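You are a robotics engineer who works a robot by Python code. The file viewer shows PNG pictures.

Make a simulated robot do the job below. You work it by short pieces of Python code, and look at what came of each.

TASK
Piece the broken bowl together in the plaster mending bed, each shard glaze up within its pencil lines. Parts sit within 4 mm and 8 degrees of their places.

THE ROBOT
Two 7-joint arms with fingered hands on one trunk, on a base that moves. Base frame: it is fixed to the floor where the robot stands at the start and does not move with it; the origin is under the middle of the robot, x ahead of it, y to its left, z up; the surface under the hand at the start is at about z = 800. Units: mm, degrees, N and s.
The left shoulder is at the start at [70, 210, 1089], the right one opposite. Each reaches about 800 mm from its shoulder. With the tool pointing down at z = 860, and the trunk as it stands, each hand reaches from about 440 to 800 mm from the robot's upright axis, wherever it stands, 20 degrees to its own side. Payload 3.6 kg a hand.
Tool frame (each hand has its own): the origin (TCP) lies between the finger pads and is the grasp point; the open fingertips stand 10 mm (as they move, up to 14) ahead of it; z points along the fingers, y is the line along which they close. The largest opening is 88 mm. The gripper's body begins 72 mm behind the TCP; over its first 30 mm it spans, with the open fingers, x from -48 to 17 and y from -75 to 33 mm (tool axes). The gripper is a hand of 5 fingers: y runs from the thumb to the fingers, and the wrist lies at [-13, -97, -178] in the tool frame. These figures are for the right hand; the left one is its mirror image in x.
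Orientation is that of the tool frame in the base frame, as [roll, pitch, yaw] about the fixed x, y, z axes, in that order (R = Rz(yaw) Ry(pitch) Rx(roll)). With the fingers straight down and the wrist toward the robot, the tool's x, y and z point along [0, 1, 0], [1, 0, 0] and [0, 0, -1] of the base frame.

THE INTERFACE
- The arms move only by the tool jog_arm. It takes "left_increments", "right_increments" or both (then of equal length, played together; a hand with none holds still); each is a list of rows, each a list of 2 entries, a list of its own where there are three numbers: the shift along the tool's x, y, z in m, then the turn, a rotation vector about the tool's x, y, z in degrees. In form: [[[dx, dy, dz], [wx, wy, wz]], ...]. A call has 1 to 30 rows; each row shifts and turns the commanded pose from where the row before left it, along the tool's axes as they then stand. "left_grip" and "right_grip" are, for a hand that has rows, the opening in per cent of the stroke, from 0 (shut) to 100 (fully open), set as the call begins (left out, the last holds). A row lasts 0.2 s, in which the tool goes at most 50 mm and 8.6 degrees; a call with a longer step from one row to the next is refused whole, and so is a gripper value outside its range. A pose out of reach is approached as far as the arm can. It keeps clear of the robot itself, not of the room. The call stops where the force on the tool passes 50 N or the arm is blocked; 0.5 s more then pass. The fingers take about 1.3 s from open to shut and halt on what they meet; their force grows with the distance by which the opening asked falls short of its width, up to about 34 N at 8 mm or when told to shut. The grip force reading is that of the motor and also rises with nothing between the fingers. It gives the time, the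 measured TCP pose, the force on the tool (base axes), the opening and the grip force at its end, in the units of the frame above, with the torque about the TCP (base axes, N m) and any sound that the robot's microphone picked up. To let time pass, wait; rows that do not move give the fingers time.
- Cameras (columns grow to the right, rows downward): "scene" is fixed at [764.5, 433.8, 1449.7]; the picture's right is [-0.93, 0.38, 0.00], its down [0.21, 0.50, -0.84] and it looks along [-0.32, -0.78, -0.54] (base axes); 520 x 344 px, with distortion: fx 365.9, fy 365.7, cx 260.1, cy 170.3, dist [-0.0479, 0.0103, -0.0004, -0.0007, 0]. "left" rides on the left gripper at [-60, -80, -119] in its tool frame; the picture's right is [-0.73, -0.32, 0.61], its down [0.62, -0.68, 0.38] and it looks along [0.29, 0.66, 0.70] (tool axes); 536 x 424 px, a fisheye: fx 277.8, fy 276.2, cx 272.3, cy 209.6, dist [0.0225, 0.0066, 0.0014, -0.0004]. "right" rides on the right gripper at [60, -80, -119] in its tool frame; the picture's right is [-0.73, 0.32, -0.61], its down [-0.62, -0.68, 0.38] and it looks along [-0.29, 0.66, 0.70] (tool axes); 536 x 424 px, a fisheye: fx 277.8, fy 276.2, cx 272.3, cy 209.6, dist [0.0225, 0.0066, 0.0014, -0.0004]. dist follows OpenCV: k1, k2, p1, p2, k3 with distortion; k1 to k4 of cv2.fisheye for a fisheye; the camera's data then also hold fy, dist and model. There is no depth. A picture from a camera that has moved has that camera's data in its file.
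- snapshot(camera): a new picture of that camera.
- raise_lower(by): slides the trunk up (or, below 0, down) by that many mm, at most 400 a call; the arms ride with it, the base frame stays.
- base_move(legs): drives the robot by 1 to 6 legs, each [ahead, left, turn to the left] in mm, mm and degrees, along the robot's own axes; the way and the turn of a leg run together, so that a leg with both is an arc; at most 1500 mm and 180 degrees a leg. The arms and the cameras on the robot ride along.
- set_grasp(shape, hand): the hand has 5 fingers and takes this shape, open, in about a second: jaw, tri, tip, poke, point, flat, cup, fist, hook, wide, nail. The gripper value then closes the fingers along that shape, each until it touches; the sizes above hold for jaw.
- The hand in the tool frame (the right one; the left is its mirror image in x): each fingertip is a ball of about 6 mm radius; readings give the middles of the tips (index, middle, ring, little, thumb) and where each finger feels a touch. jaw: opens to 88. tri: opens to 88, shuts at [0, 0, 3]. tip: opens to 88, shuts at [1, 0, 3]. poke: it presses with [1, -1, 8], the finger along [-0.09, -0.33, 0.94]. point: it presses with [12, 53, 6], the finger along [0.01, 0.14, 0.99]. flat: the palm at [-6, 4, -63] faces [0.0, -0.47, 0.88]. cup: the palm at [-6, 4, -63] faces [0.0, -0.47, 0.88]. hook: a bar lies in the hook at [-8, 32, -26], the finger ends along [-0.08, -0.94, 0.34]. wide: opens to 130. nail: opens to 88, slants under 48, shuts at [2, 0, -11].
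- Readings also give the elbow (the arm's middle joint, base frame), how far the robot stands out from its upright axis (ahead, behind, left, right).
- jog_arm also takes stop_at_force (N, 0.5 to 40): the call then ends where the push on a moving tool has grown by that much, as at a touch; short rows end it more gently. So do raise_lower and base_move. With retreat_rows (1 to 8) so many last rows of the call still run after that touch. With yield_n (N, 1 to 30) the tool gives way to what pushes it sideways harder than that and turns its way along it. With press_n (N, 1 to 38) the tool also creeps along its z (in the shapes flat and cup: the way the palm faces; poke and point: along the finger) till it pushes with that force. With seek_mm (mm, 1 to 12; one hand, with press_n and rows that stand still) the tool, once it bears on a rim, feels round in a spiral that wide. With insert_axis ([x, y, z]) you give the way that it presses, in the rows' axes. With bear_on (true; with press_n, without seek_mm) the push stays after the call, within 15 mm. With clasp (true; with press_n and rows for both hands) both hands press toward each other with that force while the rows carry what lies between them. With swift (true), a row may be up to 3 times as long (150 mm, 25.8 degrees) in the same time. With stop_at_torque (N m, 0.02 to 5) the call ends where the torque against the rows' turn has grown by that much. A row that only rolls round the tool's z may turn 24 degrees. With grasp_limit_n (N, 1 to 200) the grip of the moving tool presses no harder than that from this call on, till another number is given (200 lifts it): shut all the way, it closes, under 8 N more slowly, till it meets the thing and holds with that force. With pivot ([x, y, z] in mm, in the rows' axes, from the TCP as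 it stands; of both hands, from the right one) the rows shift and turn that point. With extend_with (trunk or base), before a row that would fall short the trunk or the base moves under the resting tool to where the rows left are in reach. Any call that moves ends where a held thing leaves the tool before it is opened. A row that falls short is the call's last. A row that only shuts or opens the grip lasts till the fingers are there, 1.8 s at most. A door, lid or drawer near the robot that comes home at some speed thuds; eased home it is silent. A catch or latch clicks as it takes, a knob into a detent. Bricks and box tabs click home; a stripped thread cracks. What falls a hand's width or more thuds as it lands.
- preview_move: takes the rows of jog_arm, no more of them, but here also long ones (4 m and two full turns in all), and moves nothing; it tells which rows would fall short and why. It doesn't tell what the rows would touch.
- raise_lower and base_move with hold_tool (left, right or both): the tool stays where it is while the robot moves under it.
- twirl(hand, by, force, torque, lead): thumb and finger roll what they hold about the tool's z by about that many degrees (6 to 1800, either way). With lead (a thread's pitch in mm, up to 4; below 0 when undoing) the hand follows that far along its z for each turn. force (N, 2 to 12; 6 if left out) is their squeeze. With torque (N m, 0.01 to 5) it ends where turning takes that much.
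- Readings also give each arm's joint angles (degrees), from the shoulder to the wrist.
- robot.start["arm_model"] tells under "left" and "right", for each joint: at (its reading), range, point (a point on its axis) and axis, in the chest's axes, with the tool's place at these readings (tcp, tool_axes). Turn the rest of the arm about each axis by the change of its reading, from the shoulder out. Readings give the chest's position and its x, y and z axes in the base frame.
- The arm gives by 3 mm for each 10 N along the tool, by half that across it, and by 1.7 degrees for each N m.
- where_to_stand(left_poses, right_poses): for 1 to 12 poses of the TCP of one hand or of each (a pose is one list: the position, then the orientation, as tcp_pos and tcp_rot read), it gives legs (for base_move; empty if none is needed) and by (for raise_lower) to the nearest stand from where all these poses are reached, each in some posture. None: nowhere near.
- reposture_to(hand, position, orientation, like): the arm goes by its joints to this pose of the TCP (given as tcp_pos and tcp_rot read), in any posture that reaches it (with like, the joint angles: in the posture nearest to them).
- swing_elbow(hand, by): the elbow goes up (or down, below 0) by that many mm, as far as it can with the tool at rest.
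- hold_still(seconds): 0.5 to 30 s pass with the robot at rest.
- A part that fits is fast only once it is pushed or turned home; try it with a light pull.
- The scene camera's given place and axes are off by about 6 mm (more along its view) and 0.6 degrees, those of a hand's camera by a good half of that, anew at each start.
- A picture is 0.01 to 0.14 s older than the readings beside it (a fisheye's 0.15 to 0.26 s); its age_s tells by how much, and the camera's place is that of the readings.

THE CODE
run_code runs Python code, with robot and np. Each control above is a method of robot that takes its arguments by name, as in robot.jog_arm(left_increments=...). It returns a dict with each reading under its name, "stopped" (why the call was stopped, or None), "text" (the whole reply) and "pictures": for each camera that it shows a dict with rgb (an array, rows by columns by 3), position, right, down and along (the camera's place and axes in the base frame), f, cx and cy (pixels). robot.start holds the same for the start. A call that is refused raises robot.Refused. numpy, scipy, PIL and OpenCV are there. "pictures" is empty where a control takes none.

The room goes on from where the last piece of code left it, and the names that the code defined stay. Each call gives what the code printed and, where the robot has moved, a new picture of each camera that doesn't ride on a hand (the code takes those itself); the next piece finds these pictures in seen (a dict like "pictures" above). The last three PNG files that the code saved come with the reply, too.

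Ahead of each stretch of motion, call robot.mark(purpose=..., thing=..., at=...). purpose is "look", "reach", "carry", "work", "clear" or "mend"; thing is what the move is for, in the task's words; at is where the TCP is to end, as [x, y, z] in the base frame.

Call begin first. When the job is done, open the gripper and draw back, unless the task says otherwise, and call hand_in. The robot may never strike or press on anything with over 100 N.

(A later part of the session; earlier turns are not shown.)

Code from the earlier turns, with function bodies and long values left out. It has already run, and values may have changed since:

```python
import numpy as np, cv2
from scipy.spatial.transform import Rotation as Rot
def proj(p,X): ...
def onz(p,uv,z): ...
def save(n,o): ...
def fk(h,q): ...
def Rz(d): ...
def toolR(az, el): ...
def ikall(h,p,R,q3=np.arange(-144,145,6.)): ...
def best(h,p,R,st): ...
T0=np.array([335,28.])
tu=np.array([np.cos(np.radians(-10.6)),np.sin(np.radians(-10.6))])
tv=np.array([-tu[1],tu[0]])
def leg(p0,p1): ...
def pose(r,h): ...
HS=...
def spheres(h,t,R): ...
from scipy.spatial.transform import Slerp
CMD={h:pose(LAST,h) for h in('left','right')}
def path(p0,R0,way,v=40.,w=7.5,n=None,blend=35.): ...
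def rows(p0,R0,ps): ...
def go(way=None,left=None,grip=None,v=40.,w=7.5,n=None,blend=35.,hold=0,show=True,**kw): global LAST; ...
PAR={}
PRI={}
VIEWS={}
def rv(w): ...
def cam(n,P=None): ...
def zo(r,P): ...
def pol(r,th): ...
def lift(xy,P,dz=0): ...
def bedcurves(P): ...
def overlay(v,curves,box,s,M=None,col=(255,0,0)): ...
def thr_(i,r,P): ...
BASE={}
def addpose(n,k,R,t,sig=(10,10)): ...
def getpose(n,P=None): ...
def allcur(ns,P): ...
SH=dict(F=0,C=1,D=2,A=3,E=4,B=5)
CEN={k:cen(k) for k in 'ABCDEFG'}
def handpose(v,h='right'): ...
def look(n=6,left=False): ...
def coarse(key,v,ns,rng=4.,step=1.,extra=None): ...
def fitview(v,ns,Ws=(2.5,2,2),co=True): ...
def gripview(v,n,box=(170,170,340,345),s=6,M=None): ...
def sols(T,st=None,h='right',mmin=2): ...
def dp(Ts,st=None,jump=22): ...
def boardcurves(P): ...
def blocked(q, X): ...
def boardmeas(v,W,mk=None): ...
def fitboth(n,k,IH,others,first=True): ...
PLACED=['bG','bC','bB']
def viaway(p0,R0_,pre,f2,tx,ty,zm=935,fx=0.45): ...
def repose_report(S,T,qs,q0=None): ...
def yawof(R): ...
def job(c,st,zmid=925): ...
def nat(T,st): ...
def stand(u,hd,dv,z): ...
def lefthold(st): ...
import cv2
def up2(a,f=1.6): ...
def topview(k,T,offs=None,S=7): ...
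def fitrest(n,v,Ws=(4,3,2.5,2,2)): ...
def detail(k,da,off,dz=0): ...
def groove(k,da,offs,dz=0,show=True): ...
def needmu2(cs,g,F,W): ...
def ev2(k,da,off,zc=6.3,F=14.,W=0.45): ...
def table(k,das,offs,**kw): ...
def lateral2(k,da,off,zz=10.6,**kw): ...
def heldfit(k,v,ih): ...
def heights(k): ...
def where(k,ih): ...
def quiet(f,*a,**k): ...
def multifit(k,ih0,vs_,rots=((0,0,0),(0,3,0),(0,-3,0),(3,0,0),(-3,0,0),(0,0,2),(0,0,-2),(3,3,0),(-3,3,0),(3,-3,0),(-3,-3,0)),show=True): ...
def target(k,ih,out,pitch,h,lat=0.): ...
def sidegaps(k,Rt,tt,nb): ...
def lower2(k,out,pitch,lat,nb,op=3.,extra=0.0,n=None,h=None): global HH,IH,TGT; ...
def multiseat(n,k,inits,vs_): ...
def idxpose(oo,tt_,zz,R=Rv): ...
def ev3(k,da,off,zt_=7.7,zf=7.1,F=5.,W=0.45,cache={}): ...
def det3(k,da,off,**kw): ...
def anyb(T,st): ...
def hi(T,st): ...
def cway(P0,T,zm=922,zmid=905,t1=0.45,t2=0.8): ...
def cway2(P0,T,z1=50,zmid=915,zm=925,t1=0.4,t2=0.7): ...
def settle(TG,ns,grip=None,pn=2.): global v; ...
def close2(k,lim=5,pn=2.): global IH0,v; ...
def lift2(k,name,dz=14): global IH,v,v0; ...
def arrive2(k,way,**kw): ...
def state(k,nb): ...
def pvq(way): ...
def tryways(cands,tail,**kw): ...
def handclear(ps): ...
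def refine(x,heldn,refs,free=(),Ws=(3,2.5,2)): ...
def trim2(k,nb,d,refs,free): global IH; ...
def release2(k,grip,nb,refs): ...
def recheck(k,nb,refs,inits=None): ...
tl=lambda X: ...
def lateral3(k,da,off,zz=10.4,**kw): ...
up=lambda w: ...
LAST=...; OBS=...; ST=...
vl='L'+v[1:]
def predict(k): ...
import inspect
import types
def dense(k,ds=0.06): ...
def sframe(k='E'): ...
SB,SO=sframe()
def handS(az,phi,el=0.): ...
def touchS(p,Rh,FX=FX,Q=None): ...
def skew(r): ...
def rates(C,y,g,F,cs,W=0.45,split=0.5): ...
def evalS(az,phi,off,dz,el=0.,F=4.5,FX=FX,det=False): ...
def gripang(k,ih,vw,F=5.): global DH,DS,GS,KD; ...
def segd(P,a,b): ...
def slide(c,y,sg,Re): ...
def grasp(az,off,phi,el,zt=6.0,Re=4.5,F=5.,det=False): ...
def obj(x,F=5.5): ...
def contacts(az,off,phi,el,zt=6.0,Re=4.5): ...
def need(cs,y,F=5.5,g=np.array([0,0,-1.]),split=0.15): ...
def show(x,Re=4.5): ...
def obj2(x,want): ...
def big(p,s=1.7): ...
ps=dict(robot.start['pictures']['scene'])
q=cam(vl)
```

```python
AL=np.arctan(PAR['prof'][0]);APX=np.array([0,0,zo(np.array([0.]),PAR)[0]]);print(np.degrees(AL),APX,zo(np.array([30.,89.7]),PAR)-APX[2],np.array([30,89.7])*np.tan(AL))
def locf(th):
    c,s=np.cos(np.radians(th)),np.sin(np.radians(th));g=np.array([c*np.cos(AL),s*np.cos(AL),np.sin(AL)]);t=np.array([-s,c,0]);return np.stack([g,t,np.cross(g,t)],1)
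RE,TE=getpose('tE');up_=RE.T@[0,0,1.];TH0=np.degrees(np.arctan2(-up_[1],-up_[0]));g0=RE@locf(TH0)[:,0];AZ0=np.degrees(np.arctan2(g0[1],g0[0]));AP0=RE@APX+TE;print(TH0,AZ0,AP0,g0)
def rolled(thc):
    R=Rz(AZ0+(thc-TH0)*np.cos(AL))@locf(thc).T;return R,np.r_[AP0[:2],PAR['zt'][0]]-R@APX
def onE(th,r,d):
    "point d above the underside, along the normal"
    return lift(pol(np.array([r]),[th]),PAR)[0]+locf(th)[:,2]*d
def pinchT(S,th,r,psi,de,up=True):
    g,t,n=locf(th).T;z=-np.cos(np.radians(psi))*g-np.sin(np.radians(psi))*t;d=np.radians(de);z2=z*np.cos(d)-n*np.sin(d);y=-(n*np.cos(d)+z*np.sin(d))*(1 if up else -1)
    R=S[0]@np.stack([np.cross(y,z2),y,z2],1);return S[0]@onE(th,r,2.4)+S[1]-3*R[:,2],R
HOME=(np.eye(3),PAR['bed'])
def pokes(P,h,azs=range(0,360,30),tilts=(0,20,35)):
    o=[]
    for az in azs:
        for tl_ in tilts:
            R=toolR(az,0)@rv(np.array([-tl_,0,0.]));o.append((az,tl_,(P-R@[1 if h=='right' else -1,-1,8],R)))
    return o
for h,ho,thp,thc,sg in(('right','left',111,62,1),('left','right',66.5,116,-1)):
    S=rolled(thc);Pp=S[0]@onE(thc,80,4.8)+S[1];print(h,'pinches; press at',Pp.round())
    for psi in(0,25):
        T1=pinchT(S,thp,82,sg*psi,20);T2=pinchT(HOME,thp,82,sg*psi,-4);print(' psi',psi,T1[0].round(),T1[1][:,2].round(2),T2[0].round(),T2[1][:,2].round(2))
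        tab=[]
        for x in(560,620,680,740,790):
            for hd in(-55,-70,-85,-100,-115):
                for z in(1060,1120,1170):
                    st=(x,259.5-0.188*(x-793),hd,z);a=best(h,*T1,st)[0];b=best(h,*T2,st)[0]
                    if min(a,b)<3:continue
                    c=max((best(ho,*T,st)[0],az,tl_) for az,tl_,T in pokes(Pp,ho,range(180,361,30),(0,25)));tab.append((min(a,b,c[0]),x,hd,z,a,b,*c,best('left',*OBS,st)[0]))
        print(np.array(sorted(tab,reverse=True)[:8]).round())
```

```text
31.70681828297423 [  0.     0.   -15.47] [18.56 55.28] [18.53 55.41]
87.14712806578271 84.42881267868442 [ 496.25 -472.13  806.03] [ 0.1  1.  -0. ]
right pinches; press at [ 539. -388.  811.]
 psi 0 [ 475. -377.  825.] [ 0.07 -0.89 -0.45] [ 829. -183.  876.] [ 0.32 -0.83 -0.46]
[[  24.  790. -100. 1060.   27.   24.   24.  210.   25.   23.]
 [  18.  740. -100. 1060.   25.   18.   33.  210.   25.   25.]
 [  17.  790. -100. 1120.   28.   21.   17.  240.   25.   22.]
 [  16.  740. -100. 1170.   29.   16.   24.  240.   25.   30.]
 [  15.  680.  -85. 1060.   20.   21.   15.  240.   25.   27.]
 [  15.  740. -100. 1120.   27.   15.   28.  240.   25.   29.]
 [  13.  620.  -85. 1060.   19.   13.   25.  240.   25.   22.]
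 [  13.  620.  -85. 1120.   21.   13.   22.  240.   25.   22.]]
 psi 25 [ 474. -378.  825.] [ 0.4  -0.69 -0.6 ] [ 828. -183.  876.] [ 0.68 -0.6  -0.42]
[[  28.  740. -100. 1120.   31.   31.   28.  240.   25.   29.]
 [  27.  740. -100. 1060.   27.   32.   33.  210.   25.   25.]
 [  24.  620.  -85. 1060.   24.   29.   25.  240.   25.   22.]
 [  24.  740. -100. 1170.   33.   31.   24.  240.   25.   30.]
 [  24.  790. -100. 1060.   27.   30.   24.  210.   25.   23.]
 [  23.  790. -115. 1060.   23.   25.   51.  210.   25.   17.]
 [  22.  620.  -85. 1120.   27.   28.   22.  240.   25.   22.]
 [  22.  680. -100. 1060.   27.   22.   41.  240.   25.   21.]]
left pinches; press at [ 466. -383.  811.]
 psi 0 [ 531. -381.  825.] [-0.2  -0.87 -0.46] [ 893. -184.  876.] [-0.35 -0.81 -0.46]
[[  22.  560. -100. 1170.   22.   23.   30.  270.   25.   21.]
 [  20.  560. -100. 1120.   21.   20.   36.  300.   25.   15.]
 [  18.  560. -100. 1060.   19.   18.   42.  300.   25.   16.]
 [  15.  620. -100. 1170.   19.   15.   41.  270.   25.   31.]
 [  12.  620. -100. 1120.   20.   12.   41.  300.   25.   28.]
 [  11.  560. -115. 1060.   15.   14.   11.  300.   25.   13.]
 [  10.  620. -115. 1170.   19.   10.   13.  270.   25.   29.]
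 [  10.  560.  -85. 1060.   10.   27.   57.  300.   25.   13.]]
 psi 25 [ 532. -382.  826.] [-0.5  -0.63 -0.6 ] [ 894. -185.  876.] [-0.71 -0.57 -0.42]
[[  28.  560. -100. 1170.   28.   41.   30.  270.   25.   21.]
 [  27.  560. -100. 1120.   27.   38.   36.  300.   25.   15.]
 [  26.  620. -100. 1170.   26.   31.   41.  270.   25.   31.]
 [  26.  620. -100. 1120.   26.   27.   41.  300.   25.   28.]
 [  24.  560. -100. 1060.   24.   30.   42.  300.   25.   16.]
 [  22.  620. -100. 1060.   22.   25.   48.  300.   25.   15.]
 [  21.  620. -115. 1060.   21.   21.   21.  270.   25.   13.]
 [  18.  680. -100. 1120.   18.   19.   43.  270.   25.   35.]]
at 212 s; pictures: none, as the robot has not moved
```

```python
print(T0,tu,tv,(np.array([793,259.5])-T0)@tv)
ims=[]
for l_ in[n for n in VIEWS if n.startswith('L')]:
    r_='R'+l_[1:]
    if r_ not in VIEWS:continue
    p,R=handpose(r_);q=cam(l_);d=p-q['position'];D=np.linalg.norm(d);print(l_,VIEWS[r_]['read']['right_gripper_width'],round(D),(R.T@d/D).round(2),end=' | ')
def sideview(l_,size=520):
    r_='R'+l_[1:];p,R=handpose(r_);q=cam(l_);S=size/160.;yy,zz=np.meshgrid(np.arange(size)/S-80,np.arange(size)/S-130);X=np.stack([np.full_like(yy,3.),yy,zz],-1)@R.T+p;uv=proj(q,X).astype(np.float32)
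    im=cv2.remap(np.clip(VIEWS[l_]['img']*1.5,0,255).astype(np.uint8),uv[...,0],uv[...,1],cv2.INTER_CUBIC)
    for a in range(-80,81,20):cv2.line(im,(int((a+80)*S),0),(int((a+80)*S),8),(255,255,0));cv2.putText(im,str(a),(int((a+80)*S)-8,20),0,0.35,(255,255,0))
    for a in range(-120,21,20):cv2.line(im,(0,int((a+130)*S)),(8,int((a+130)*S)),(255,255,0));cv2.putText(im,str(a),(10,int((a+130)*S)+4),0,0.35,(255,255,0))
    for f in VIEWS[r_]['read']['right_fingertips']:cv2.circle(im,(int((f[1]+80)*S),int((f[2]+130)*S)),int(6*S),(0,255,255))
    cv2.putText(im,l_,(size-50,size-10),0,0.5,(255,255,0));return im
```

```text
[335.  28.] [ 0.98 -0.18] [0.18 0.98] 311.79925190874764
L0 87.4 346 [-0.93 -0.18  0.33] | L1 87.4 345 [-0.93 -0.18  0.33] | L2 86.6 346 [-0.93 -0.18  0.33] | L3 66.9 659 [-0.67  0.67  0.32] | L8 22.0 689 [-0.65  0.68  0.35] | L13 42.4 294 [-0.63  0.11  0.77] | L14 42.3 305 [-0.58  0.1   0.81] | L15 50.3 303 [-0.59  0.1   0.8 ] | L27 72.4 298 [-0.12 -0.52  0.84] | L28 71.5 305 [-0.11 -0.49  0.86] | L29 81.6 305 [-0.11 -0.49  0.87] | L30 85.6 680 [ 0.67 -0.65  0.36] | L35 70.0 242 [-0.91  0.04  0.42] | L36 69.8 256 [-0.9   0.03  0.43] | L37 69.6 255 [-0.91  0.04  0.42] | L38 79.5 255 [-0.91  0.04  0.42] | L51 18.8 276 [-0.56  0.69  0.46] | L52 6.2 277 [-0.56  0.69  0.46] | L53 6.2 277 [-0.56  0.69  0.46] | L54 0.0 299 [-0.27  0.53  0.8 ] | L55 0.0 299 [-0.25  0.54  0.81] | L56 0.0 281 [-0.59  0.48  0.65] | L58 80.9 715 [-0.94 -0.03  0.35] | L63 57.5 322 [-0.5   0.01  0.87] | L64 57.5 323 [-0.49  0.01  0.87] | L65 57.5 329 [-0.35  0.    0.93] | L66 57.5 329 [-0.35  0.    0.94] | L67 70.3 328 [-0.35  0.    0.94] | L74 55.8 297 [ 0.03 -0.53  0.85] | L75 55.5 307 [ 0.01 -0.52  0.85] | L76 55.5 307 [-0.   -0.52  0.85] | L77 55.5 307 [-0.   -0.52  0.85] | L78 67.3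 307 [ 0.   -0.53  0.85] | L79 67.2 307 [-0.   -0.53  0.85] | L80 46.2 311 [-0.   -0.51  0.86] | L81 46.3 280 [ 0.24 -0.59  0.77] | L82 82.6 467 [-0.19 -0.89  0.42] |
at 212 s; pictures: none, as the robot has not moved
```

```python
save('a.png',np.vstack([np.hstack([sideview(n) for n in('L37','L13','L51')]),np.hstack([sideview(n) for n in('L53','L56','L1')])]))
```

```text
at 212 s; pictures: a.png
```

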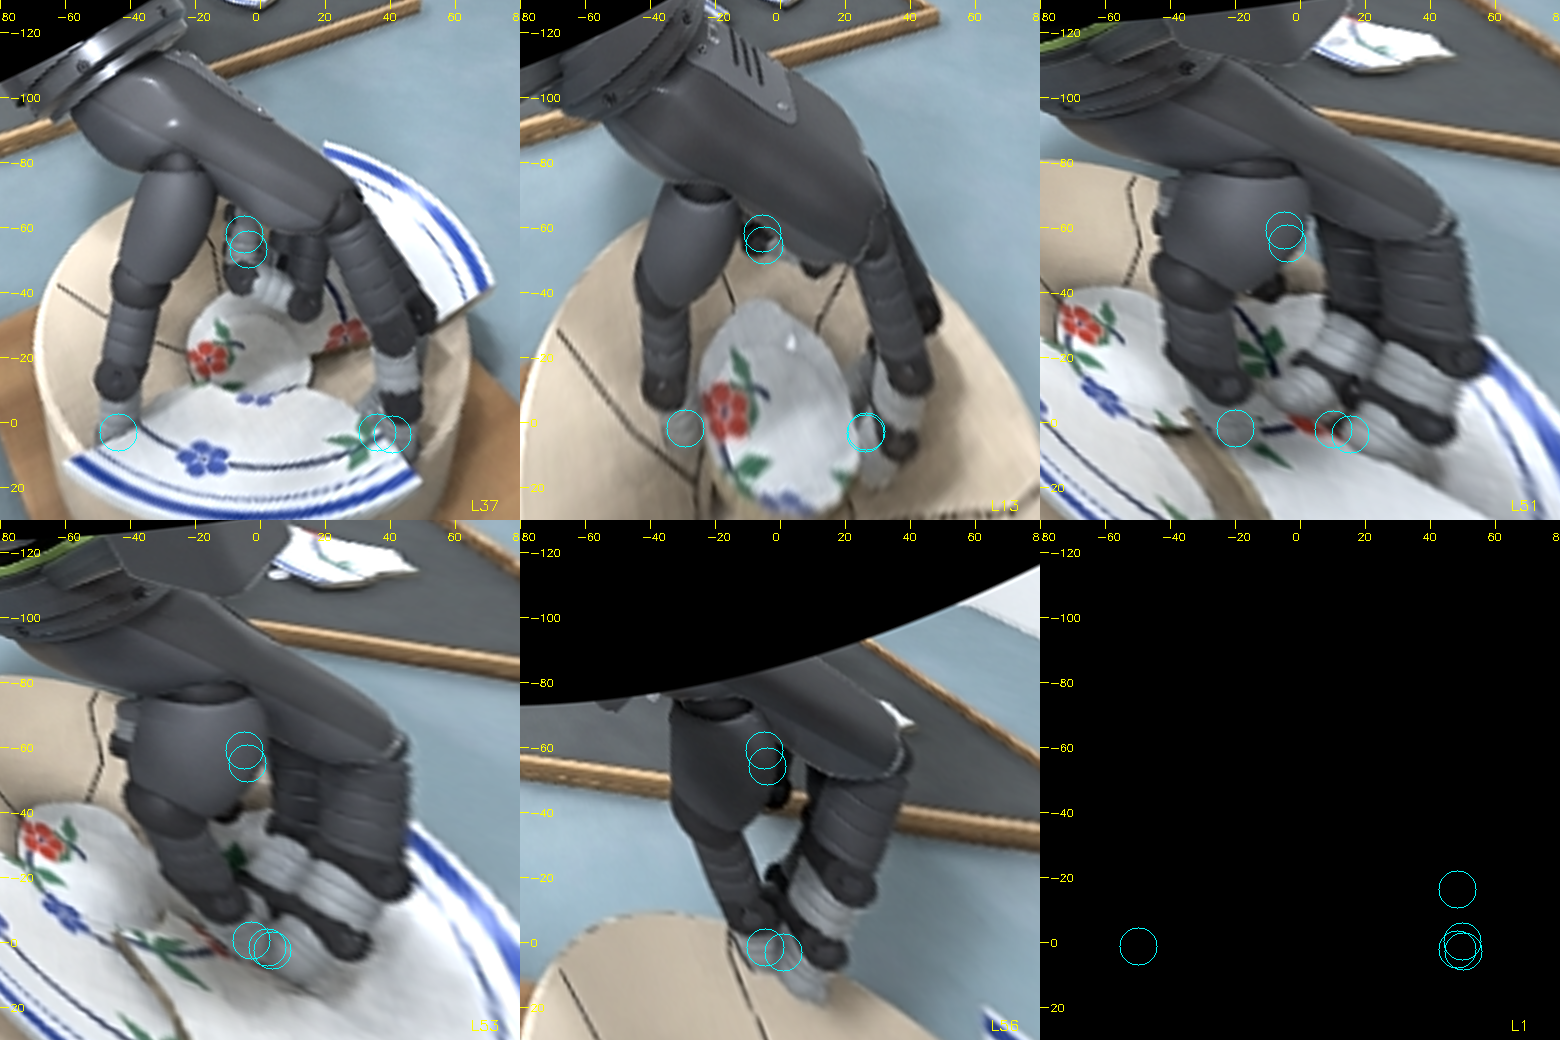

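```python
def palmup(az,pitch,roll):
    z=np.array([np.cos(np.radians(az))*np.cos(np.radians(pitch)),np.sin(np.radians(az))*np.cos(np.radians(pitch)),-np.sin(np.radians(pitch))]);x=np.array([np.sin(np.radians(az)),-np.cos(np.radians(az)),0]);y=np.cross(z,x)
    return np.stack([x,y,z],1)@rv(np.array([0,0,roll*1.]))
def ondisk(S,C):
    "ball centre -> (theta, mm inside the rim along the slope, mm from the ccw edge, distance over the underside)"
    Y=(np.array(C)-S[1])@S[0];th=np.degrees(np.arctan2(Y[1],Y[0]));g,t,n=locf(th).T;s=(Y-APX)@g;r=s*np.cos(AL)
    return np.round([th,89.7/np.cos(AL)-s,np.radians(thr_(SH['E'],np.array([min(r,89.6)]),PAR)[0]-th)*r,(Y-APX)@n],1)
def startT(S,thm,depth,psi,pitch,roll,yo=19.,hm=7.):
    "middle fingertip on the tray under the rim at azimuth thm"
    P=S[0]@onE(thm,89.7,0)+S[1];g=S[0]@locf(thm-(-4.5))[:,0];az=np.degrees(np.arctan2(-g[1],-g[0]))+psi;R=palmup(az,pitch,roll)
    gm=S[0]@locf(thm)[:,0]*[1,1,0];c=P-depth*gm/np.linalg.norm(gm);c[2]=PAR['zt'][0]+hm
    return c-R@[-7.1,yo,3],R
S=rolled(61.);print('underside of rim over tray',[(th,round((S[0]@onE(th,89.7,0)+S[1])[2]-PAR['zt'][0],1)) for th in(100,104,108,112,116,120)])
for psi,pitch,roll in((15,45,-15),(25,45,-15),(25,45,-20),(35,45,-12)):
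    T=startT(S,105,2,psi,pitch,roll);print(psi,pitch,roll,T[0].round(1),'z',T[1][:,2].round(2),'x',T[1][:,0].round(2))
    for yo in(19,7.):print('   ',[(ondisk(S,T[0]+T[1]@f).tolist(),round((T[0]+T[1]@f)[2]-806.5,1)) for f in([7.1,yo,3],[-7.1,yo,3],[0,-yo,2.4])])
```

```text
underside of rim over tray [(100, np.float64(10.4)), (104, np.float64(12.6)), (108, np.float64(14.9)), (112, np.float64(17.4)), (116, np.float64(20.0)), (120, np.float64(22.7))]
15 45 -15 [ 484.5 -382.5  829.9] z [ 0.32 -0.63 -0.71] x [-0.77 -0.61  0.18]
    [([112.0, 8.7, 11.0, -7.1], np.float64(9.6)), ([103.6, 2.8, 25.2, -5.5], np.float64(7.0)), ([103.5, 23.6, 17.8, 27.0], np.float64(34.7))]
    [([111.5, 14.6, 10.2, 3.3], np.float64(17.8)), ([102.1, 8.4, 25.3, 4.8], np.float64(15.2)), ([105.3, 17.9, 17.4, 16.7], np.float64(26.5))]
25 45 -15 [ 486.4 -381.6  829.9] z [ 0.43 -0.56 -0.71] x [-0.66 -0.73  0.18]
    [([111.3, 10.8, 11.4, -6.3], np.float64(9.6)), ([103.6, 2.8, 25.2, -5.5], np.float64(7.0)), ([99.6, 21.1, 23.5, 28.1], np.float64(34.7))]
    [([109.9, 15.7, 12.1, 4.5], np.float64(17.8)), ([101.4, 7.3, 26.8, 5.1], np.float64(15.2)), ([102.9, 16.6, 21.1, 17.6], np.float64(26.5))]
25 45 -20 [ 487.9 -380.6  830. ] z [ 0.43 -0.56 -0.71] x [-0.6  -0.76  0.24]
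    [([111.2, 11.3, 11.5, -5.2], np.float64(10.5)), ([103.6, 2.8, 25.2, -5.5], np.float64(7.0)), ([97.0, 19.0, 27.8, 28.5], np.float64(34.4))]
    [([109.0, 15.6, 13.3, 5.6], np.float64(18.4)), ([100.8, 6.6, 27.9, 5.0], np.float64(15.0)), ([101.2, 15.4, 23.8, 18.1], np.float64(26.4))]
35 45 -12 [ 487.5 -381.2  829.8] z [ 0.52 -0.48 -0.71] x [-0.56 -0.82  0.15]
    [([110.6, 12.4, 12.1, -6.1], np.float64(9.1)), ([103.6, 2.8, 25.2, -5.5], np.float64(7.0)), ([97.7, 19.2, 26.7, 28.7], np.float64(34.8))]
    [([108.6, 16.5, 13.6, 4.9], np.float64(17.4)), ([101.1, 6.5, 27.5, 5.2], np.float64(15.3)), ([101.6, 15.7, 23.2, 18.0], np.float64(26.5))]
at 212 s; pictures: none, as the robot has not moved
```

```python
TS=startT(S,107,4,12,44,-17,yo=15.);zh=TS[1][:,2]*[1,1,0];zh/=np.linalg.norm(zh);PRE=(TS[0]-45*zh+[0,0,22],TS[1]);print(TS[0],PRE[0])
p0,R0_=CMD['right'];print('turn',np.degrees(Rot.from_matrix(PRE[1]@R0_.T).as_rotvec()))
def lin(a,b,n=12):
    sl=Slerp([0,1],Rot.from_matrix([a[1],b[1]]));return [(a[0]+(b[0]-a[0])*s,sl(s).as_matrix()) for s in np.linspace(0,1,n)]
UP=(p0+[0,0,45],R0_);ST2=(742,268,-100,1168)
print('now',[round(anyb(T,ST)) for T in lin(UP,PRE)]);print('new',[round(anyb(T,ST2)) for T in lin(UP,PRE)])
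for T in(UP,lin(UP,PRE,5)[1],lin(UP,PRE,5)[2],PRE):print([round(anyb(T,tuple(np.array(ST)*(1-s)+np.array(ST2)*s))) for s in np.linspace(0,1,7)])
print('left',[round(best('left',*OBS,tuple(np.array(ST)*(1-s)+np.array(ST2)*s))[0]) for s in np.linspace(0,1,7)])
way=[(p0+[-2,2,35],R0_),(lin(UP,PRE,3)[1][0]+[0,0,15],lin(UP,PRE,3)[1][1]),PRE];ps=path(*CMD['right'],way,v=20,blend=20);print(len(ps),pvq(ps))
o=dp(ps,ST);print(o[:3] if o else o)
print(robot.preview_move(right_increments=rows(*CMD['right'],ps))['text'])
```

```text
[ 480.07 -382.74  827.41] [ 460.42 -342.26  849.41]
turn [-44.32  35.86 121.63]
now [7, 9, 12, 16, 22, 29, 33, 34, 32, 31, 31, 31]
new [-99, -99, -99, -99, -99, -99, -99, 2, 15, 19, 23, 27]
[7, 8, 9, 5, -99, -99, -99]
[15, 17, 10, 9, 1, -99, -99]
[31, 30, 15, 15, 13, 7, -99]
[31, 36, 40, 23, 25, 26, 27]
left [21, 34, 36, 36, 35, 33, 30]
22 every row is in reach
[(np.float64(7.4), array([-41.,  92., -20.,  43.,  -1.,  74.,  53.]), array([ 15., 120., -88., 103., -69.,  11., -15.]), array([ 507., -183., 1151.]), array([ 488., -128., 1294.])), (np.float64(7.4), array([-36.,  91., -24.,  43.,  -2.,  74.,  54.]), array([ 15., 120., -88., 103., -69.,  11., -15.]), array([ 506., -182., 1150.]), array([ 488., -128., 1294.])), (np.float64(7.4), array([-31.,  91., -28.,  43.,  -2.,  74.,  54.]), array([ 15., 120., -88., 103., -69.,  11., -15.]), array([ 506., -182., 1150.]), array([ 488., -128., 1294.]))]
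every row is in reach
right fingertips at the last pose, as now bent (base frame): [[431.0, -329.0, 816.0], [451.0, -327.0, 825.0], [465.0, -303.0, 880.0], [470.0, -295.0, 883.0], [486.0, -366.0, 878.0]]
at 212 s; pictures: scene
```

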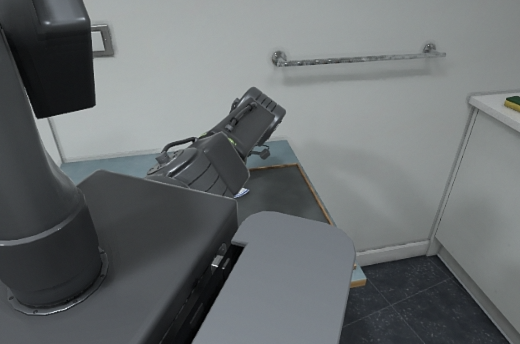

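```python
PRE=(TS[0]-45*zh+[0,0,30],TS[1])
robot.mark(purpose='mend',thing='last wall shard, with leaves',at=[float(a) for a in PRE[0]])
CMD['right']=pose(LAST,'right');p0,R0_=CMD['right']
r=go([(p0+[0,0,26],R0_)],v=12,n=3,grip=93)
if not r['stopped']:
    p0,R0_=CMD['right'];m=lin((p0,R0_),PRE,3)[1];way=[(p0+[-4,4,18],lin((p0,R0_),PRE,11)[1][1]),(m[0]+[0,0,22],m[1]),PRE];ps=path(*CMD['right'],way,v=20,blend=20)
    print('low',[round(min((p+R@f)[2] for f in([0,-20,8],[7,21,8],[-7,21,8],[-7,46,-28]))-806.5) for p,R in ps])
    if pvq(ps).startswith('every'):
        r=go(way,v=20,blend=20,grip=20,hold=1)
        v=look(6);save('a.png',big(VIEWS[v],2))
```

```text
right meas-cmd [-1.5  0.4  0. ] [-0.01  0.1   0.  ]
t 213.2 stopped None {'right_tcp_pos': [510.0, -401.4, 842.3], 'right_tcp_rot': [179.9, -0.2, 92.9], 'right_contact_force': [-0.8, -0.7, -0.3], 'right_wrist_torque': [0.02, -0.03, -0.03], 'right_gripper_width': 79.6, 'right_finger_force': 0.1, 'right_shape': 'tri', 'right_fingertips': [[6.9, 46.8, 3.3], [-8.4, 47.4, 2.6], [-20.6, -6.0, -47.0], [-30.2, -6.8, -51.4], [0.1, -46.3, 1.7]], 'right_joint angles': [61.1, 94.3, -110.1, 46.4, -13.1, 73.9, 58.9], 'right_elbow': [490.6, -167.9, 1160.2], "right joints allow a turn about the tool's z of": [230.0, 0.0], 'chest position': [791.6, 255.6, 1168.4]}
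low [31, 39, 43, 45, 45, 46, 46, 47, 47, 47, 46, 44, 42, 40, 38, 36, 34, 32, 30, 29]
right meas-cmd [ 0.2 -1.2 -0.3] [ 0.16 -0.18  0.01]
t 217.6 stopped None {'right_tcp_pos': [460.6, -343.5, 857.1], 'right_tcp_rot': [-135.3, -11.9, -142.1], 'right_contact_force': [0.2, 0.0, 0.7], 'right_wrist_torque': [0.02, -0.02, 0.02], 'right_gripper_width': 19.1, 'right_finger_force': 0.0, 'right_shape': 'tri', 'right_fingertips': [[7.2, 14.1, 3.1], [-7.2, 14.5, 3.0], [-20.6, -6.0, -47.0], [-30.5, -7.3, -51.6], [0.3, -15.7, 1.9]], 'right_joint angles': [58.1, 125.0, -104.4, 104.2, -94.1, 36.4, -7.7], 'right_elbow': [423.1, -49.0, 1241.1], "right joints allow a turn about the tool's z of": [280.0, -50.0], 'chest position': [793.8, 255.2, 1168.4]}
at 218 s; pictures: scene, a.png
```

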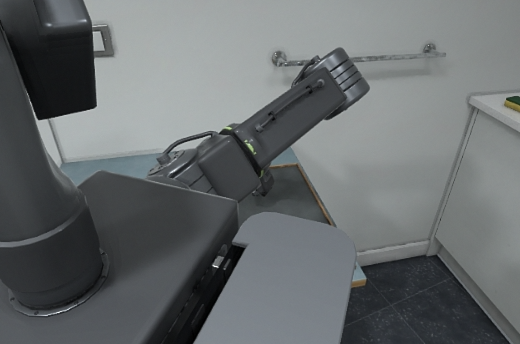

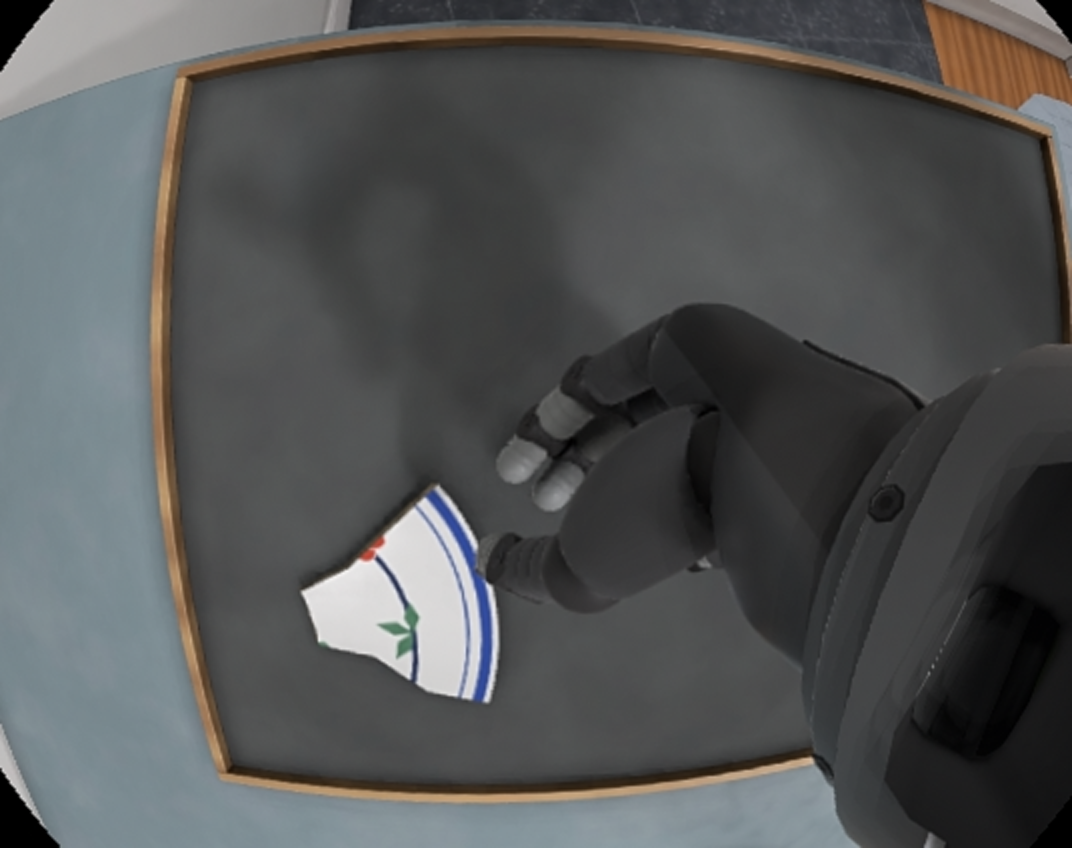

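```python
M=fitview(v,['tE']);V87=v
ST=(LAST['chest position'][0],LAST['chest position'][1],-42.6,1168.4);ST2=(742,272,-100,1168.4)
def track(h,T,q0,sts):
    q=np.array(q0,float);out=[]
    for st in sts:
        Q,m,E=sols(T,st,h,mmin=0)
        if len(Q)==0:out.append(None);break
        j=(np.abs(Q-q).max(1)-0.3*np.minimum(m,20)).argmin();out.append((round(np.abs(Q[j]-q).max()),round(m[j])));q=Q[j]
    return out,q.round(),E[j].round()
sts=[tuple(np.array(ST)*(1-s)+np.array(ST2)*s) for s in np.linspace(0,1,12)]
print(track('right',CMD['right'],LAST['right_joint angles'],sts));print(track('left',CMD['left'],LAST['left_joint angles'],sts))
print(LAST['robot x, y, heading'],leg(LAST['robot x, y, heading'],ST2[:3]))
```

```text
R87 rms 1.5 n 108 [-0.66 -0.79  2.12 -0.01 -0.42 -1.31]
([(3, 23), (7, 29), (7, 34), (8, 28), (8, 23), (9, 20), (9, 19), (10, 20), (10, 19), (10, 19), (10, 20), (10, 20)], array([  86.,   29., -108.,   69.,  -98.,   61.,   -3.]), array([ 354.,  -14., 1142.]))
([(2, 21), (8, 29), (8, 35), (8, 35), (8, 31), (8, 27), (8, 23), (8, 19), (10, 19), (10, 19), (11, 23), (10, 29)], array([ 107.,   95., -116.,  113.,   98.,  -52.,   57.]), array([1241.,  110., 1156.]))
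[793.2, 259.5, -42.6] [-29.47264165061298, -46.40592356147638, -57.400000000000006]
at 218 s; pictures: none, as the robot has not moved
```

```python
PAR['v_'+v][:]=0;old=getpose('tE')
def bestrest(n,v,k='E',yaws=(-6,-3,0,3,6)):
    R0,t0=getpose(n);c0=R0@CEN[k]+t0;outs=[]
    for dy in yaws:
        addpose(n,k,Rz(dy)@R0,c0+Rz(dy)@(t0-c0),(6,8));coarse(n,v,[n],rng=4,step=1.3);M,s=quiet(fitrest,n,v);outs.append((float(s.split()[2])-0.004*sum(len(m[2]) for m in M),getpose(n)))
    outs.sort(key=lambda o:o[0]);addpose(n,k,*outs[0][1],(4,5));M=fitrest(n,v,Ws=(2,2));R,t=getpose(n);print('moved',R@CEN[k]+t-c0,np.degrees(Rot.from_matrix(R@R0.T).as_rotvec()));return M
M=bestrest('tE',v);save('a.png',gripview(v,'tE',(130,200,330,380),5,M))
```

```text
tE rms 0.21 103 [-0.03  0.03  0.06  0.04  0.01  0.01] [0.03 0.02 0.04 0.08 0.17 0.05]
moved [-1.05  2.88 -0.91] [-0.09  0.01  2.98]
at 218 s; pictures: a.png
```

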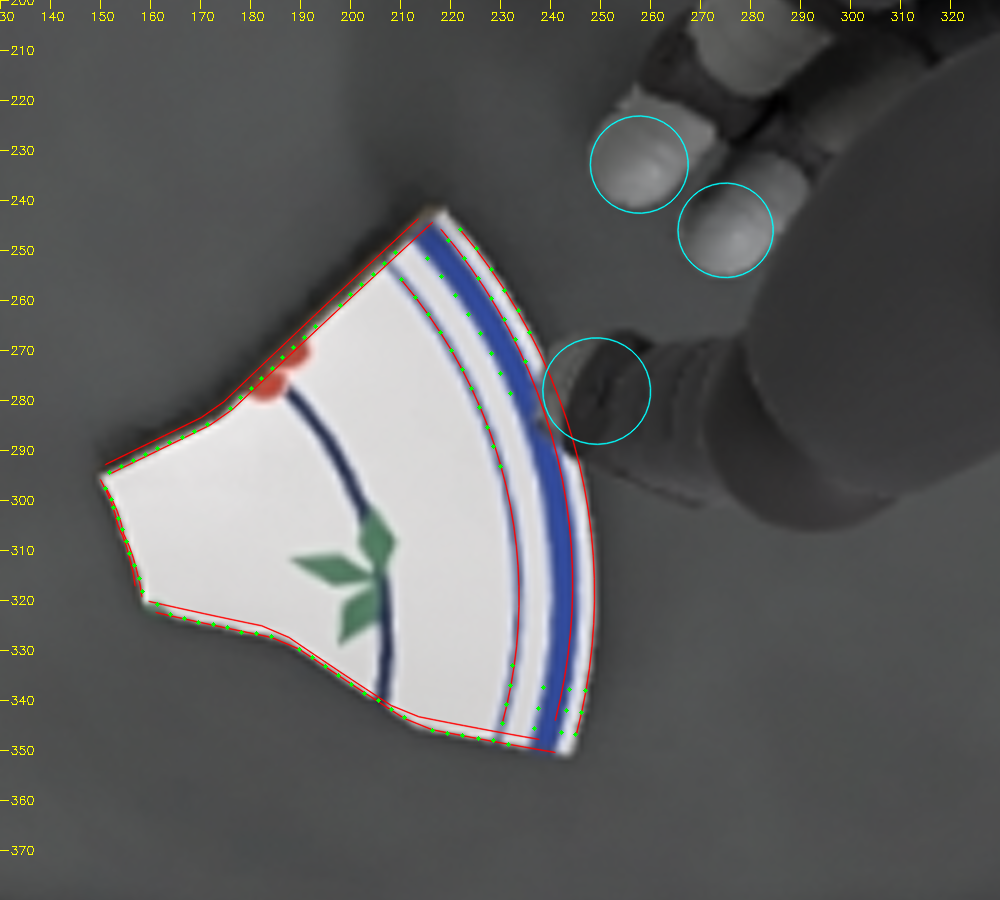

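```python
R,t=getpose('tE');addpose('tE','E',R,t+[0,0,0.9],(4,5));PAR['v_'+v][2]=0.9
robot.mark(purpose='reach',thing='last wall shard, with leaves',at=[float(a) for a in CMD['right'][0]])
r=robot.base_move(legs=[leg(LAST['robot x, y, heading'],ST2[:3])],hold_tool='both');LAST=r;print(r['stopped']);print(r['text'])
```

```text
None
time: 226.0
left_tcp_pos: [1030.0, -203.0, 947.9]
left_tcp_rot: [-149.0, 32.1, 31.5]
left_contact_force: [0.0, 0.4, -0.6]
left_wrist_torque: [-0.01, 0.01, -0.01]
left_gripper_width: 87.8
left_finger_force: 0.0
left_shape: jaw
left_fingertips: [[-5.0, 49.4, 2.1], [8.6, 49.7, 2.5], [22.3, 50.6, -0.5], [36.2, 47.5, -15.7], [-0.3, -50.2, 0.4]]
left_joint angles: [88.4, 95.7, -98.8, 114.3, 99.0, -50.0, 55.6]
left_elbow: [1243.3, 121.6, 1165.8]
right_tcp_pos: [471.2, -346.8, 857.1]
right_tcp_rot: [-135.6, -12.3, -141.4]
right_contact_force: [0.1, -0.3, 0.2]
right_wrist_torque: [0.02, -0.01, -0.01]
right_gripper_width: 19.1
right_finger_force: 0.1
right_shape: tri
right_fingertips: [[7.2, 14.1, 3.1], [-7.2, 14.5, 3.0], [-20.6, -6.0, -47.0], [-30.5, -7.3, -51.6], [0.3, -15.7, 1.9]]
right_joint angles: [72.1, 30.7, -82.4, 71.6, -115.6, 74.7, -5.9]
right_elbow: [352.5, -5.8, 1085.9]
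trunk travel left (down, up): [-705.0, 235.0]
robot x, y, heading: [740.6, 272.7, -99.2]
stands out: [671.0, 267.0, 580.0, 411.0]
chest position: [743.6, 267.5, 1168.9]
chest axes: [[-0.1592, -0.9872, -0.0024], [0.9872, -0.1592, -0.0012], [0.0008, -0.0026, 1.0]]
at 226 s; pictures: scene
```

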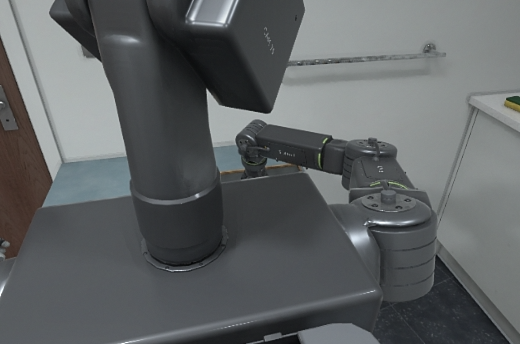

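```python
for h in('left','right'):CMD[h]=pose(LAST,h)
ST=(LAST['chest position'][0],LAST['chest position'][1],-99.2,1168.9)
pl=vl;v=look(8,left=True);vl='L'+v[1:]
for x in(v,vl):PRI['v_'+x]=(np.zeros(6),np.array([4,4,1.5,.2,.2,.5]))
coarse('v_'+v,v,['tE'],rng=7,step=1.4);M=fitview(v,['tE'],Ws=(4,3,2,2),co=False);print('right hand',handpose(v)[0],CMD['right'][0])
VIEWS[vl]['hm']=np.zeros((424,536),bool);PAR['v_'+vl]=PAR['v_'+pl].copy();print(PAR['v_'+pl])
cu={**bedcurves(PAR),**boardcurves(PAR),**allcur(PLACED,PAR)}
save('a.png',np.hstack([gripview(v,'tE',(100,170,330,400),3.6,M),overlay(vl,cu,(290,100,520,330),3.6)]))
```

```text
R88 rms 0.5 n 100 [-2.11 -0.97  1.   -0.03  0.05  0.97]
right hand [ 469.82 -345.52  858.67] [ 471.2 -346.8  857.1]
[ 0.41  0.35 -0.69 -0.01 -0.05 -0.02]
Traceback (most recent call last):
  File "code191", line 8, in <module>
    cu={**bedcurves(PAR),**boardcurves(PAR),**allcur(PLACED,PAR)}
                           ~~~~~~~~~~~^^^^^
  File "code70", line 7, in boardcurves
    Q=Rz(b[3]+90*i)[:2,:2];o[f'brd{i}']=np.c_[np.c_[np.full(30,b[2]),SB*b[2]]@Q.T+b[:2],np.full(30,b[4])]
                                              ~~~~~^^^^^^^^^^^^^^^^^^^^^^^^^^
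ValueError: all the input array dimensions except for the concatenation axis must match exactly, but along dimension 0, the array at index 0 has size 30 and the array at index 1 has size 3
at 226 s; pictures: none, as the robot has not moved
```

```python
import dis
mine=set('a R t R0 t0 c0 outs M cu az0 c o B X Xb SB SO DX DH DS KD GS CS GB FX SG res r2 FAC FK i_ ka kb rng OUT Y KEEP DEN ps q AL APX RE TE up_ TH0 g0 AZ0 AP0 HOME S TS PRE UP ST2 sts zh T T1 T2 tab old big lin track need show contacts grasp slide rates skew dense sframe handS touchS evalS obj obj2 segd pokes rolled onE pinchT locf palmup ondisk startT sideview bestrest h ho k n f fn p e d i x y z m st az off lo hi_ nm P N u an ft tc ids b ih ih0 s vw l_ r_ D Rr pl way Image types time'.split())
def gl(code):
    o={i.argval for i in dis.get_instructions(code) if i.opname=='LOAD_GLOBAL'}
    for c_ in code.co_consts:
        if hasattr(c_,'co_code'):o|=gl(c_)
    return o
for n_,f_ in list(globals().items()):
    if isinstance(f_,types.FunctionType) and n_ not in mine and f_.__code__.co_filename.startswith('code'):
        w_=gl(f_.__code__)&mine
        if w_:print(n_,f_.__code__.co_filename,w_)
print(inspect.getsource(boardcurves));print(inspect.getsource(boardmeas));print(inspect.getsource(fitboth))
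import linecache;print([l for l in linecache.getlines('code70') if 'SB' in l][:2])
```

```text
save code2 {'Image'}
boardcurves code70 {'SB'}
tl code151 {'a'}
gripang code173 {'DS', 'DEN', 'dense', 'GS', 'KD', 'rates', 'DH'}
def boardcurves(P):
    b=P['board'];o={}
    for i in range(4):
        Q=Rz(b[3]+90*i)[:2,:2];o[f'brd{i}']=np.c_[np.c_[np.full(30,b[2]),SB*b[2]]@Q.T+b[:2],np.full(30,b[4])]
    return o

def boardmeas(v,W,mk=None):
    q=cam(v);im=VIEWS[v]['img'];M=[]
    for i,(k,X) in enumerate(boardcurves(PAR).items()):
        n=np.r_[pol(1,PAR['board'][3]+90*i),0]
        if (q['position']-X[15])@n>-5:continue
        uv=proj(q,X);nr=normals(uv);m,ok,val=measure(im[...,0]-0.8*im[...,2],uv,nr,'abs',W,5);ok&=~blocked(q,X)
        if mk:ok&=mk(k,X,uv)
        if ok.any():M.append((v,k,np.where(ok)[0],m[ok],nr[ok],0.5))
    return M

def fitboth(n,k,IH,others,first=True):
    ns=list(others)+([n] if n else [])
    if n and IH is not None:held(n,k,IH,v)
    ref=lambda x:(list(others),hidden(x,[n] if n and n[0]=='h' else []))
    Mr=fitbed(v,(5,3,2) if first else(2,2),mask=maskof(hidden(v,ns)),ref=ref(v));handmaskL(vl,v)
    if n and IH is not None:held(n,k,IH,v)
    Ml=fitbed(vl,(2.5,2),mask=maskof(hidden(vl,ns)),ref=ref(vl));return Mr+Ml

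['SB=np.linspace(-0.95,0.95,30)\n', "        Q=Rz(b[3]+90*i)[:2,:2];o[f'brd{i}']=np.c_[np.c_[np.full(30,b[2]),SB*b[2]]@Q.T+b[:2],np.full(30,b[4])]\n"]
at 226 s; pictures: none, as the robot has not moved
```

```python
SB=np.linspace(-0.95,0.95,30)
PRI['v_'+vl]=(np.zeros(6),np.array([4,4,1.5,.2,.2,.5]));PAR['v_'+vl]=np.array([-2.,-1,-0.7,0,0,0.3])
coarse('v_'+vl,vl,PLACED[1:],rng=8,step=1.6)
M=refine(vl,None,PLACED[1:],Ws=(5,4,3,2.5,2))
cu={**bedcurves(PAR),**boardcurves(PAR),**allcur(PLACED,PAR)};Mr=bestrest('tE',v,yaws=(0,))
save('a.png',np.hstack([gripview(v,'tE',(100,170,330,400),3.6,Mr),overlay(vl,cu,(290,100,520,330),3.6,M)]))
print('left hand',handpose(vl,'left')[0],CMD['left'][0])
```

```text
L88 refined rms 0.16 n 223 [-1.23  1.18 -0.47 -0.14  0.07  0.15]
tE rms 0.16 100 [-0.   -0.    0.01 -0.   -0.01  0.  ] [0.02 0.02 0.06 0.1  0.11 0.06]
moved [-0.09 -0.01  0.15] [ 0.02  0.03 -0.08]
left hand [1028.13 -202.37  946.41] [1030.  -203.   947.9]
at 226 s; pictures: a.png
```

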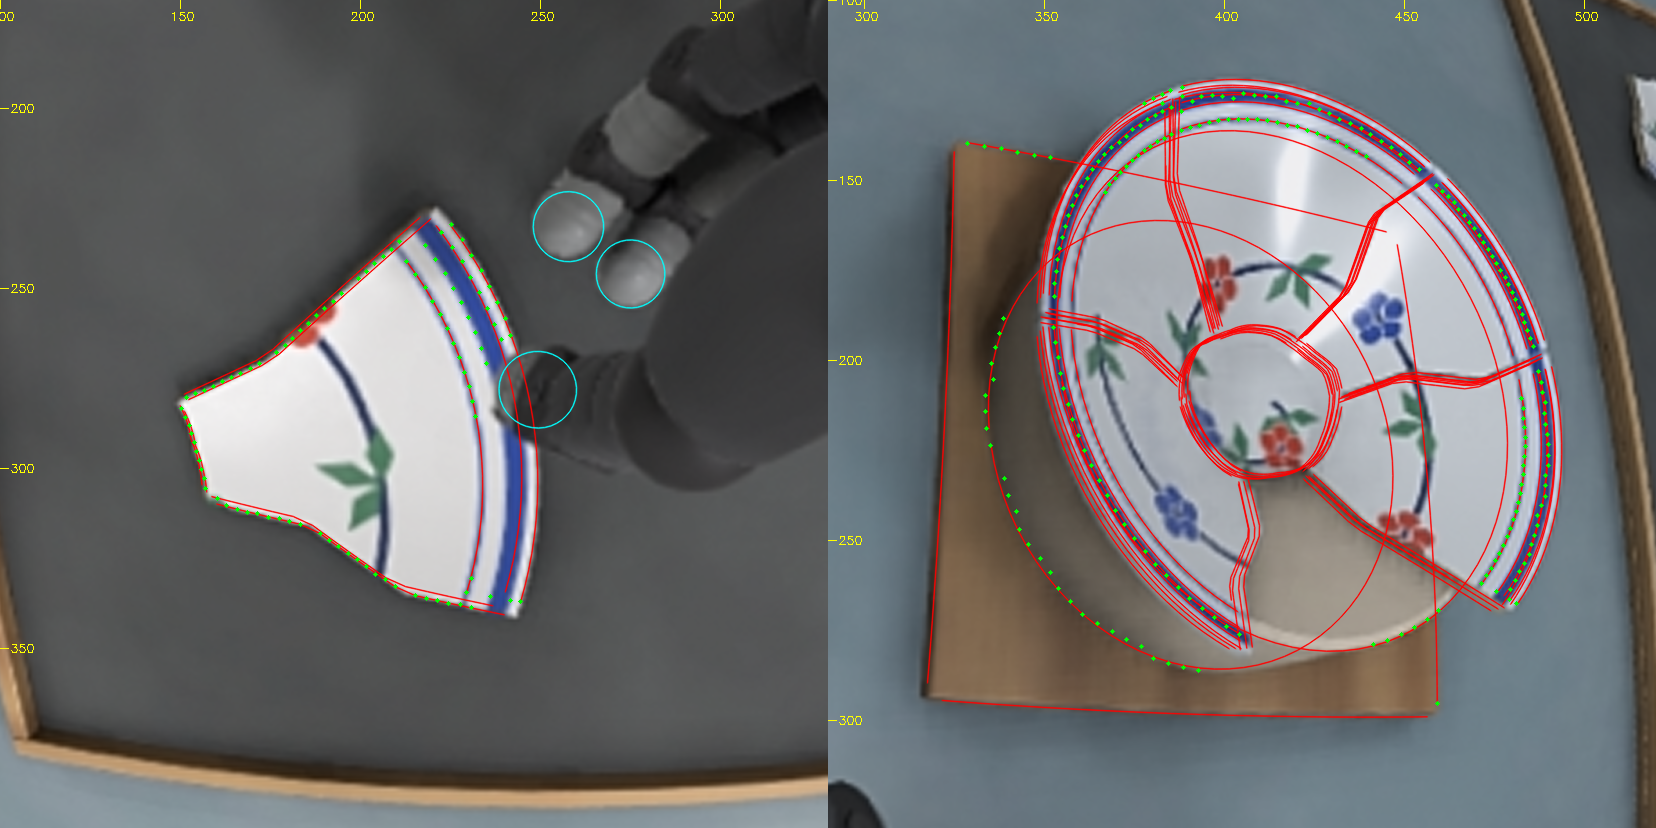

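```python
def setrest():
    global RE,TE,TH0,AZ0,AP0
    RE,TE=getpose('tE');u=RE.T@[0,0,1.];TH0=np.degrees(np.arctan2(-u[1],-u[0]));g=RE@locf(TH0)[:,0];AZ0=np.degrees(np.arctan2(g[1],g[0]));AP0=RE@APX+TE;print(TH0,AZ0,AP0)
setrest();S=rolled(61.5);CB=S[0]@onE(60.5,76,4.8+6)+S[1];print('ball at the end',CB,'on the flat-lying shard',ondisk((RE,TE),CB+[0,0,5.5]),'edge at',thr_(SH['E']+1,np.array([72,76,80.]),PAR))
RL=toolR(205,0)@rv(np.array([-25,0,0.]));BALL=np.array([-1.5,1,2.4]);PL=(CB+[0,0,17]-RL@BALL,RL)
TS=startT(S,107,4,12,44,-17,yo=14.5);zh=TS[1][:,2]*[1,1,0];zh/=np.linalg.norm(zh);RDY=(TS[0]-17*zh+[0,0,7],TS[1])
def tocmdh(T,x,h):
    a=handpose(x,h);c=CMD[h];return T[0]+(c[0]-a[0]),c[1]@a[1].T@T[1]
cl=tocmdh(PL,vl,'left');cr=tocmdh(RDY,v,'right');p0,R0_=CMD['left'];sl=Slerp([0,1],Rot.from_matrix([R0_,cl[1]]))
wl=[(np.array([900,-255,975.]),sl(0.25).as_matrix()),(np.array([680,-345,945.]),sl(0.7).as_matrix()),(cl[0]+[22,8,38],sl(0.97).as_matrix()),cl]
pl_=path(*CMD['left'],wl,v=36,blend=40);pr_=path(*CMD['right'],[cr],n=len(pl_));print(len(pl_))
print(robot.preview_move(left_increments=rows(*CMD['left'],pl_),right_increments=rows(*CMD['right'],pr_))['text'])
def armpts(h,q,st=None):
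    st=st or ST;p,R,P,A=fk(h,q);return P@Rz(st[2]).T+[st[0],st[1],st[3]]
def bowlgap(s):
    d=np.hypot(*(s[:,:2]-PAR['bed'][:2]).T);return (np.hypot(np.maximum(d-90,0),np.maximum(s[:,2]-884,0))-s[:,3]).min()
def armtrack(h,ps,q0):
    q=np.array(q0,float);o=[]
    for T in ps:
        Q,m,E=sols(T,ST,h,mmin=0)
        if len(Q)==0:o.append(None);continue
        j=(np.abs(Q-q).max(1)-0.3*np.minimum(m,20)).argmin();q=Q[j];P=armpts(h,q);s=np.c_[np.linspace(P[3],P[5],8),np.full(8,55)];o.append((round(m[j]),round(bowlgap(spheres(h,*T))),round(bowlgap(s))))
    return o,q.round()
print(armtrack('left',pl_,LAST['left_joint angles']));print(armtrack('right',pr_,LAST['right_joint angles']))
a,b=spheres('left',*cl),spheres('right',*TS);D=np.linalg.norm(a[:,None,:3]-b[None,:,:3],axis=2)-a[:,None,3]-b[None,:,3];print(D.round())
```

```text
87.08399023548616 87.27111571130555 [ 498.8  -469.49  806.26]
ball at the end [ 536.93 -388.75  817.26] on the flat-lying shard [57.9 15.4 81.7 12. ] edge at [55.5  55.99 56.43]
18
every row is in reach
left fingertips at the last pose, as now bent (base frame): [[496.0, -404.0, 856.0], [501.0, -417.0, 855.0], [508.0, -430.0, 858.0], [521.0, -438.0, 871.0], [580.0, -371.0, 815.0]]
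right fingertips at the last pose, as now bent (base frame): [[455.0, -366.0, 823.0], [465.0, -357.0, 820.0], [470.0, -326.0, 865.0], [477.0, -317.0, 868.0], [477.0, -375.0, 843.0]]
([(29, 78, 247), (28, 58, 233), (27, 43, 219), (27, 45, 209), (28, 51, 197), (30, 53, 185), (33, 53, 174), (36, 54, 166), (40, 57, 158), (45, 51, 151), (51, 58, 143), (47, 74, 130), (39, 91, 113), (46, 87, 94), (39, 76, 80), (26, 65, 60), (11, 59, 48), (3, 57, 47)], array([ 59.,  -8., -44.,  25.,  88., -35., -65.]))
([(8, 265, 277), (8, 265, 277), (8, 264, 276), (8, 264, 276), (9, 264, 275), (9, 264, 275), (9, 264, 274), (9, 264, 274), (10, 264, 273), (10, 264, 273), (10, 264, 272), (10, 264, 272), (11, 264, 271), (11, 264, 271), (11, 264, 270), (11, 264, 270), (12, 264, 270), (12, 264, 270)], array([  71.,   26.,  -84.,   60., -114.,   69.,  -12.]))
[[ 73.  67.  66. -13.  14.  39.  57.  87. 118. 104.]
 [ 81.  76.  77.  -8.  17.  47.  60.  87. 115.  99.]
 [101.  92.  85.   5.   5.  38.  35.  55.  79.  73.]
 [114.  94. 106.  74.  88.  92. 108. 135. 162. 183.]
 [131. 111. 114.  74.  81.  86.  92. 114. 137. 166.]
 [124. 108. 102.  40.  38.  54.  44.  56.  74. 101.]
 [159. 140. 133.  81.  77.  84.  69.  73.  83. 128.]
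 [193. 173. 163. 118. 111. 113.  93.  89.  91. 150.]
 [225. 204. 193. 152. 144. 142. 118. 108. 102. 173.]
 [195. 170. 156. 146. 132. 111.  94.  91.  95. 172.]]
at 226 s; pictures: scene
```

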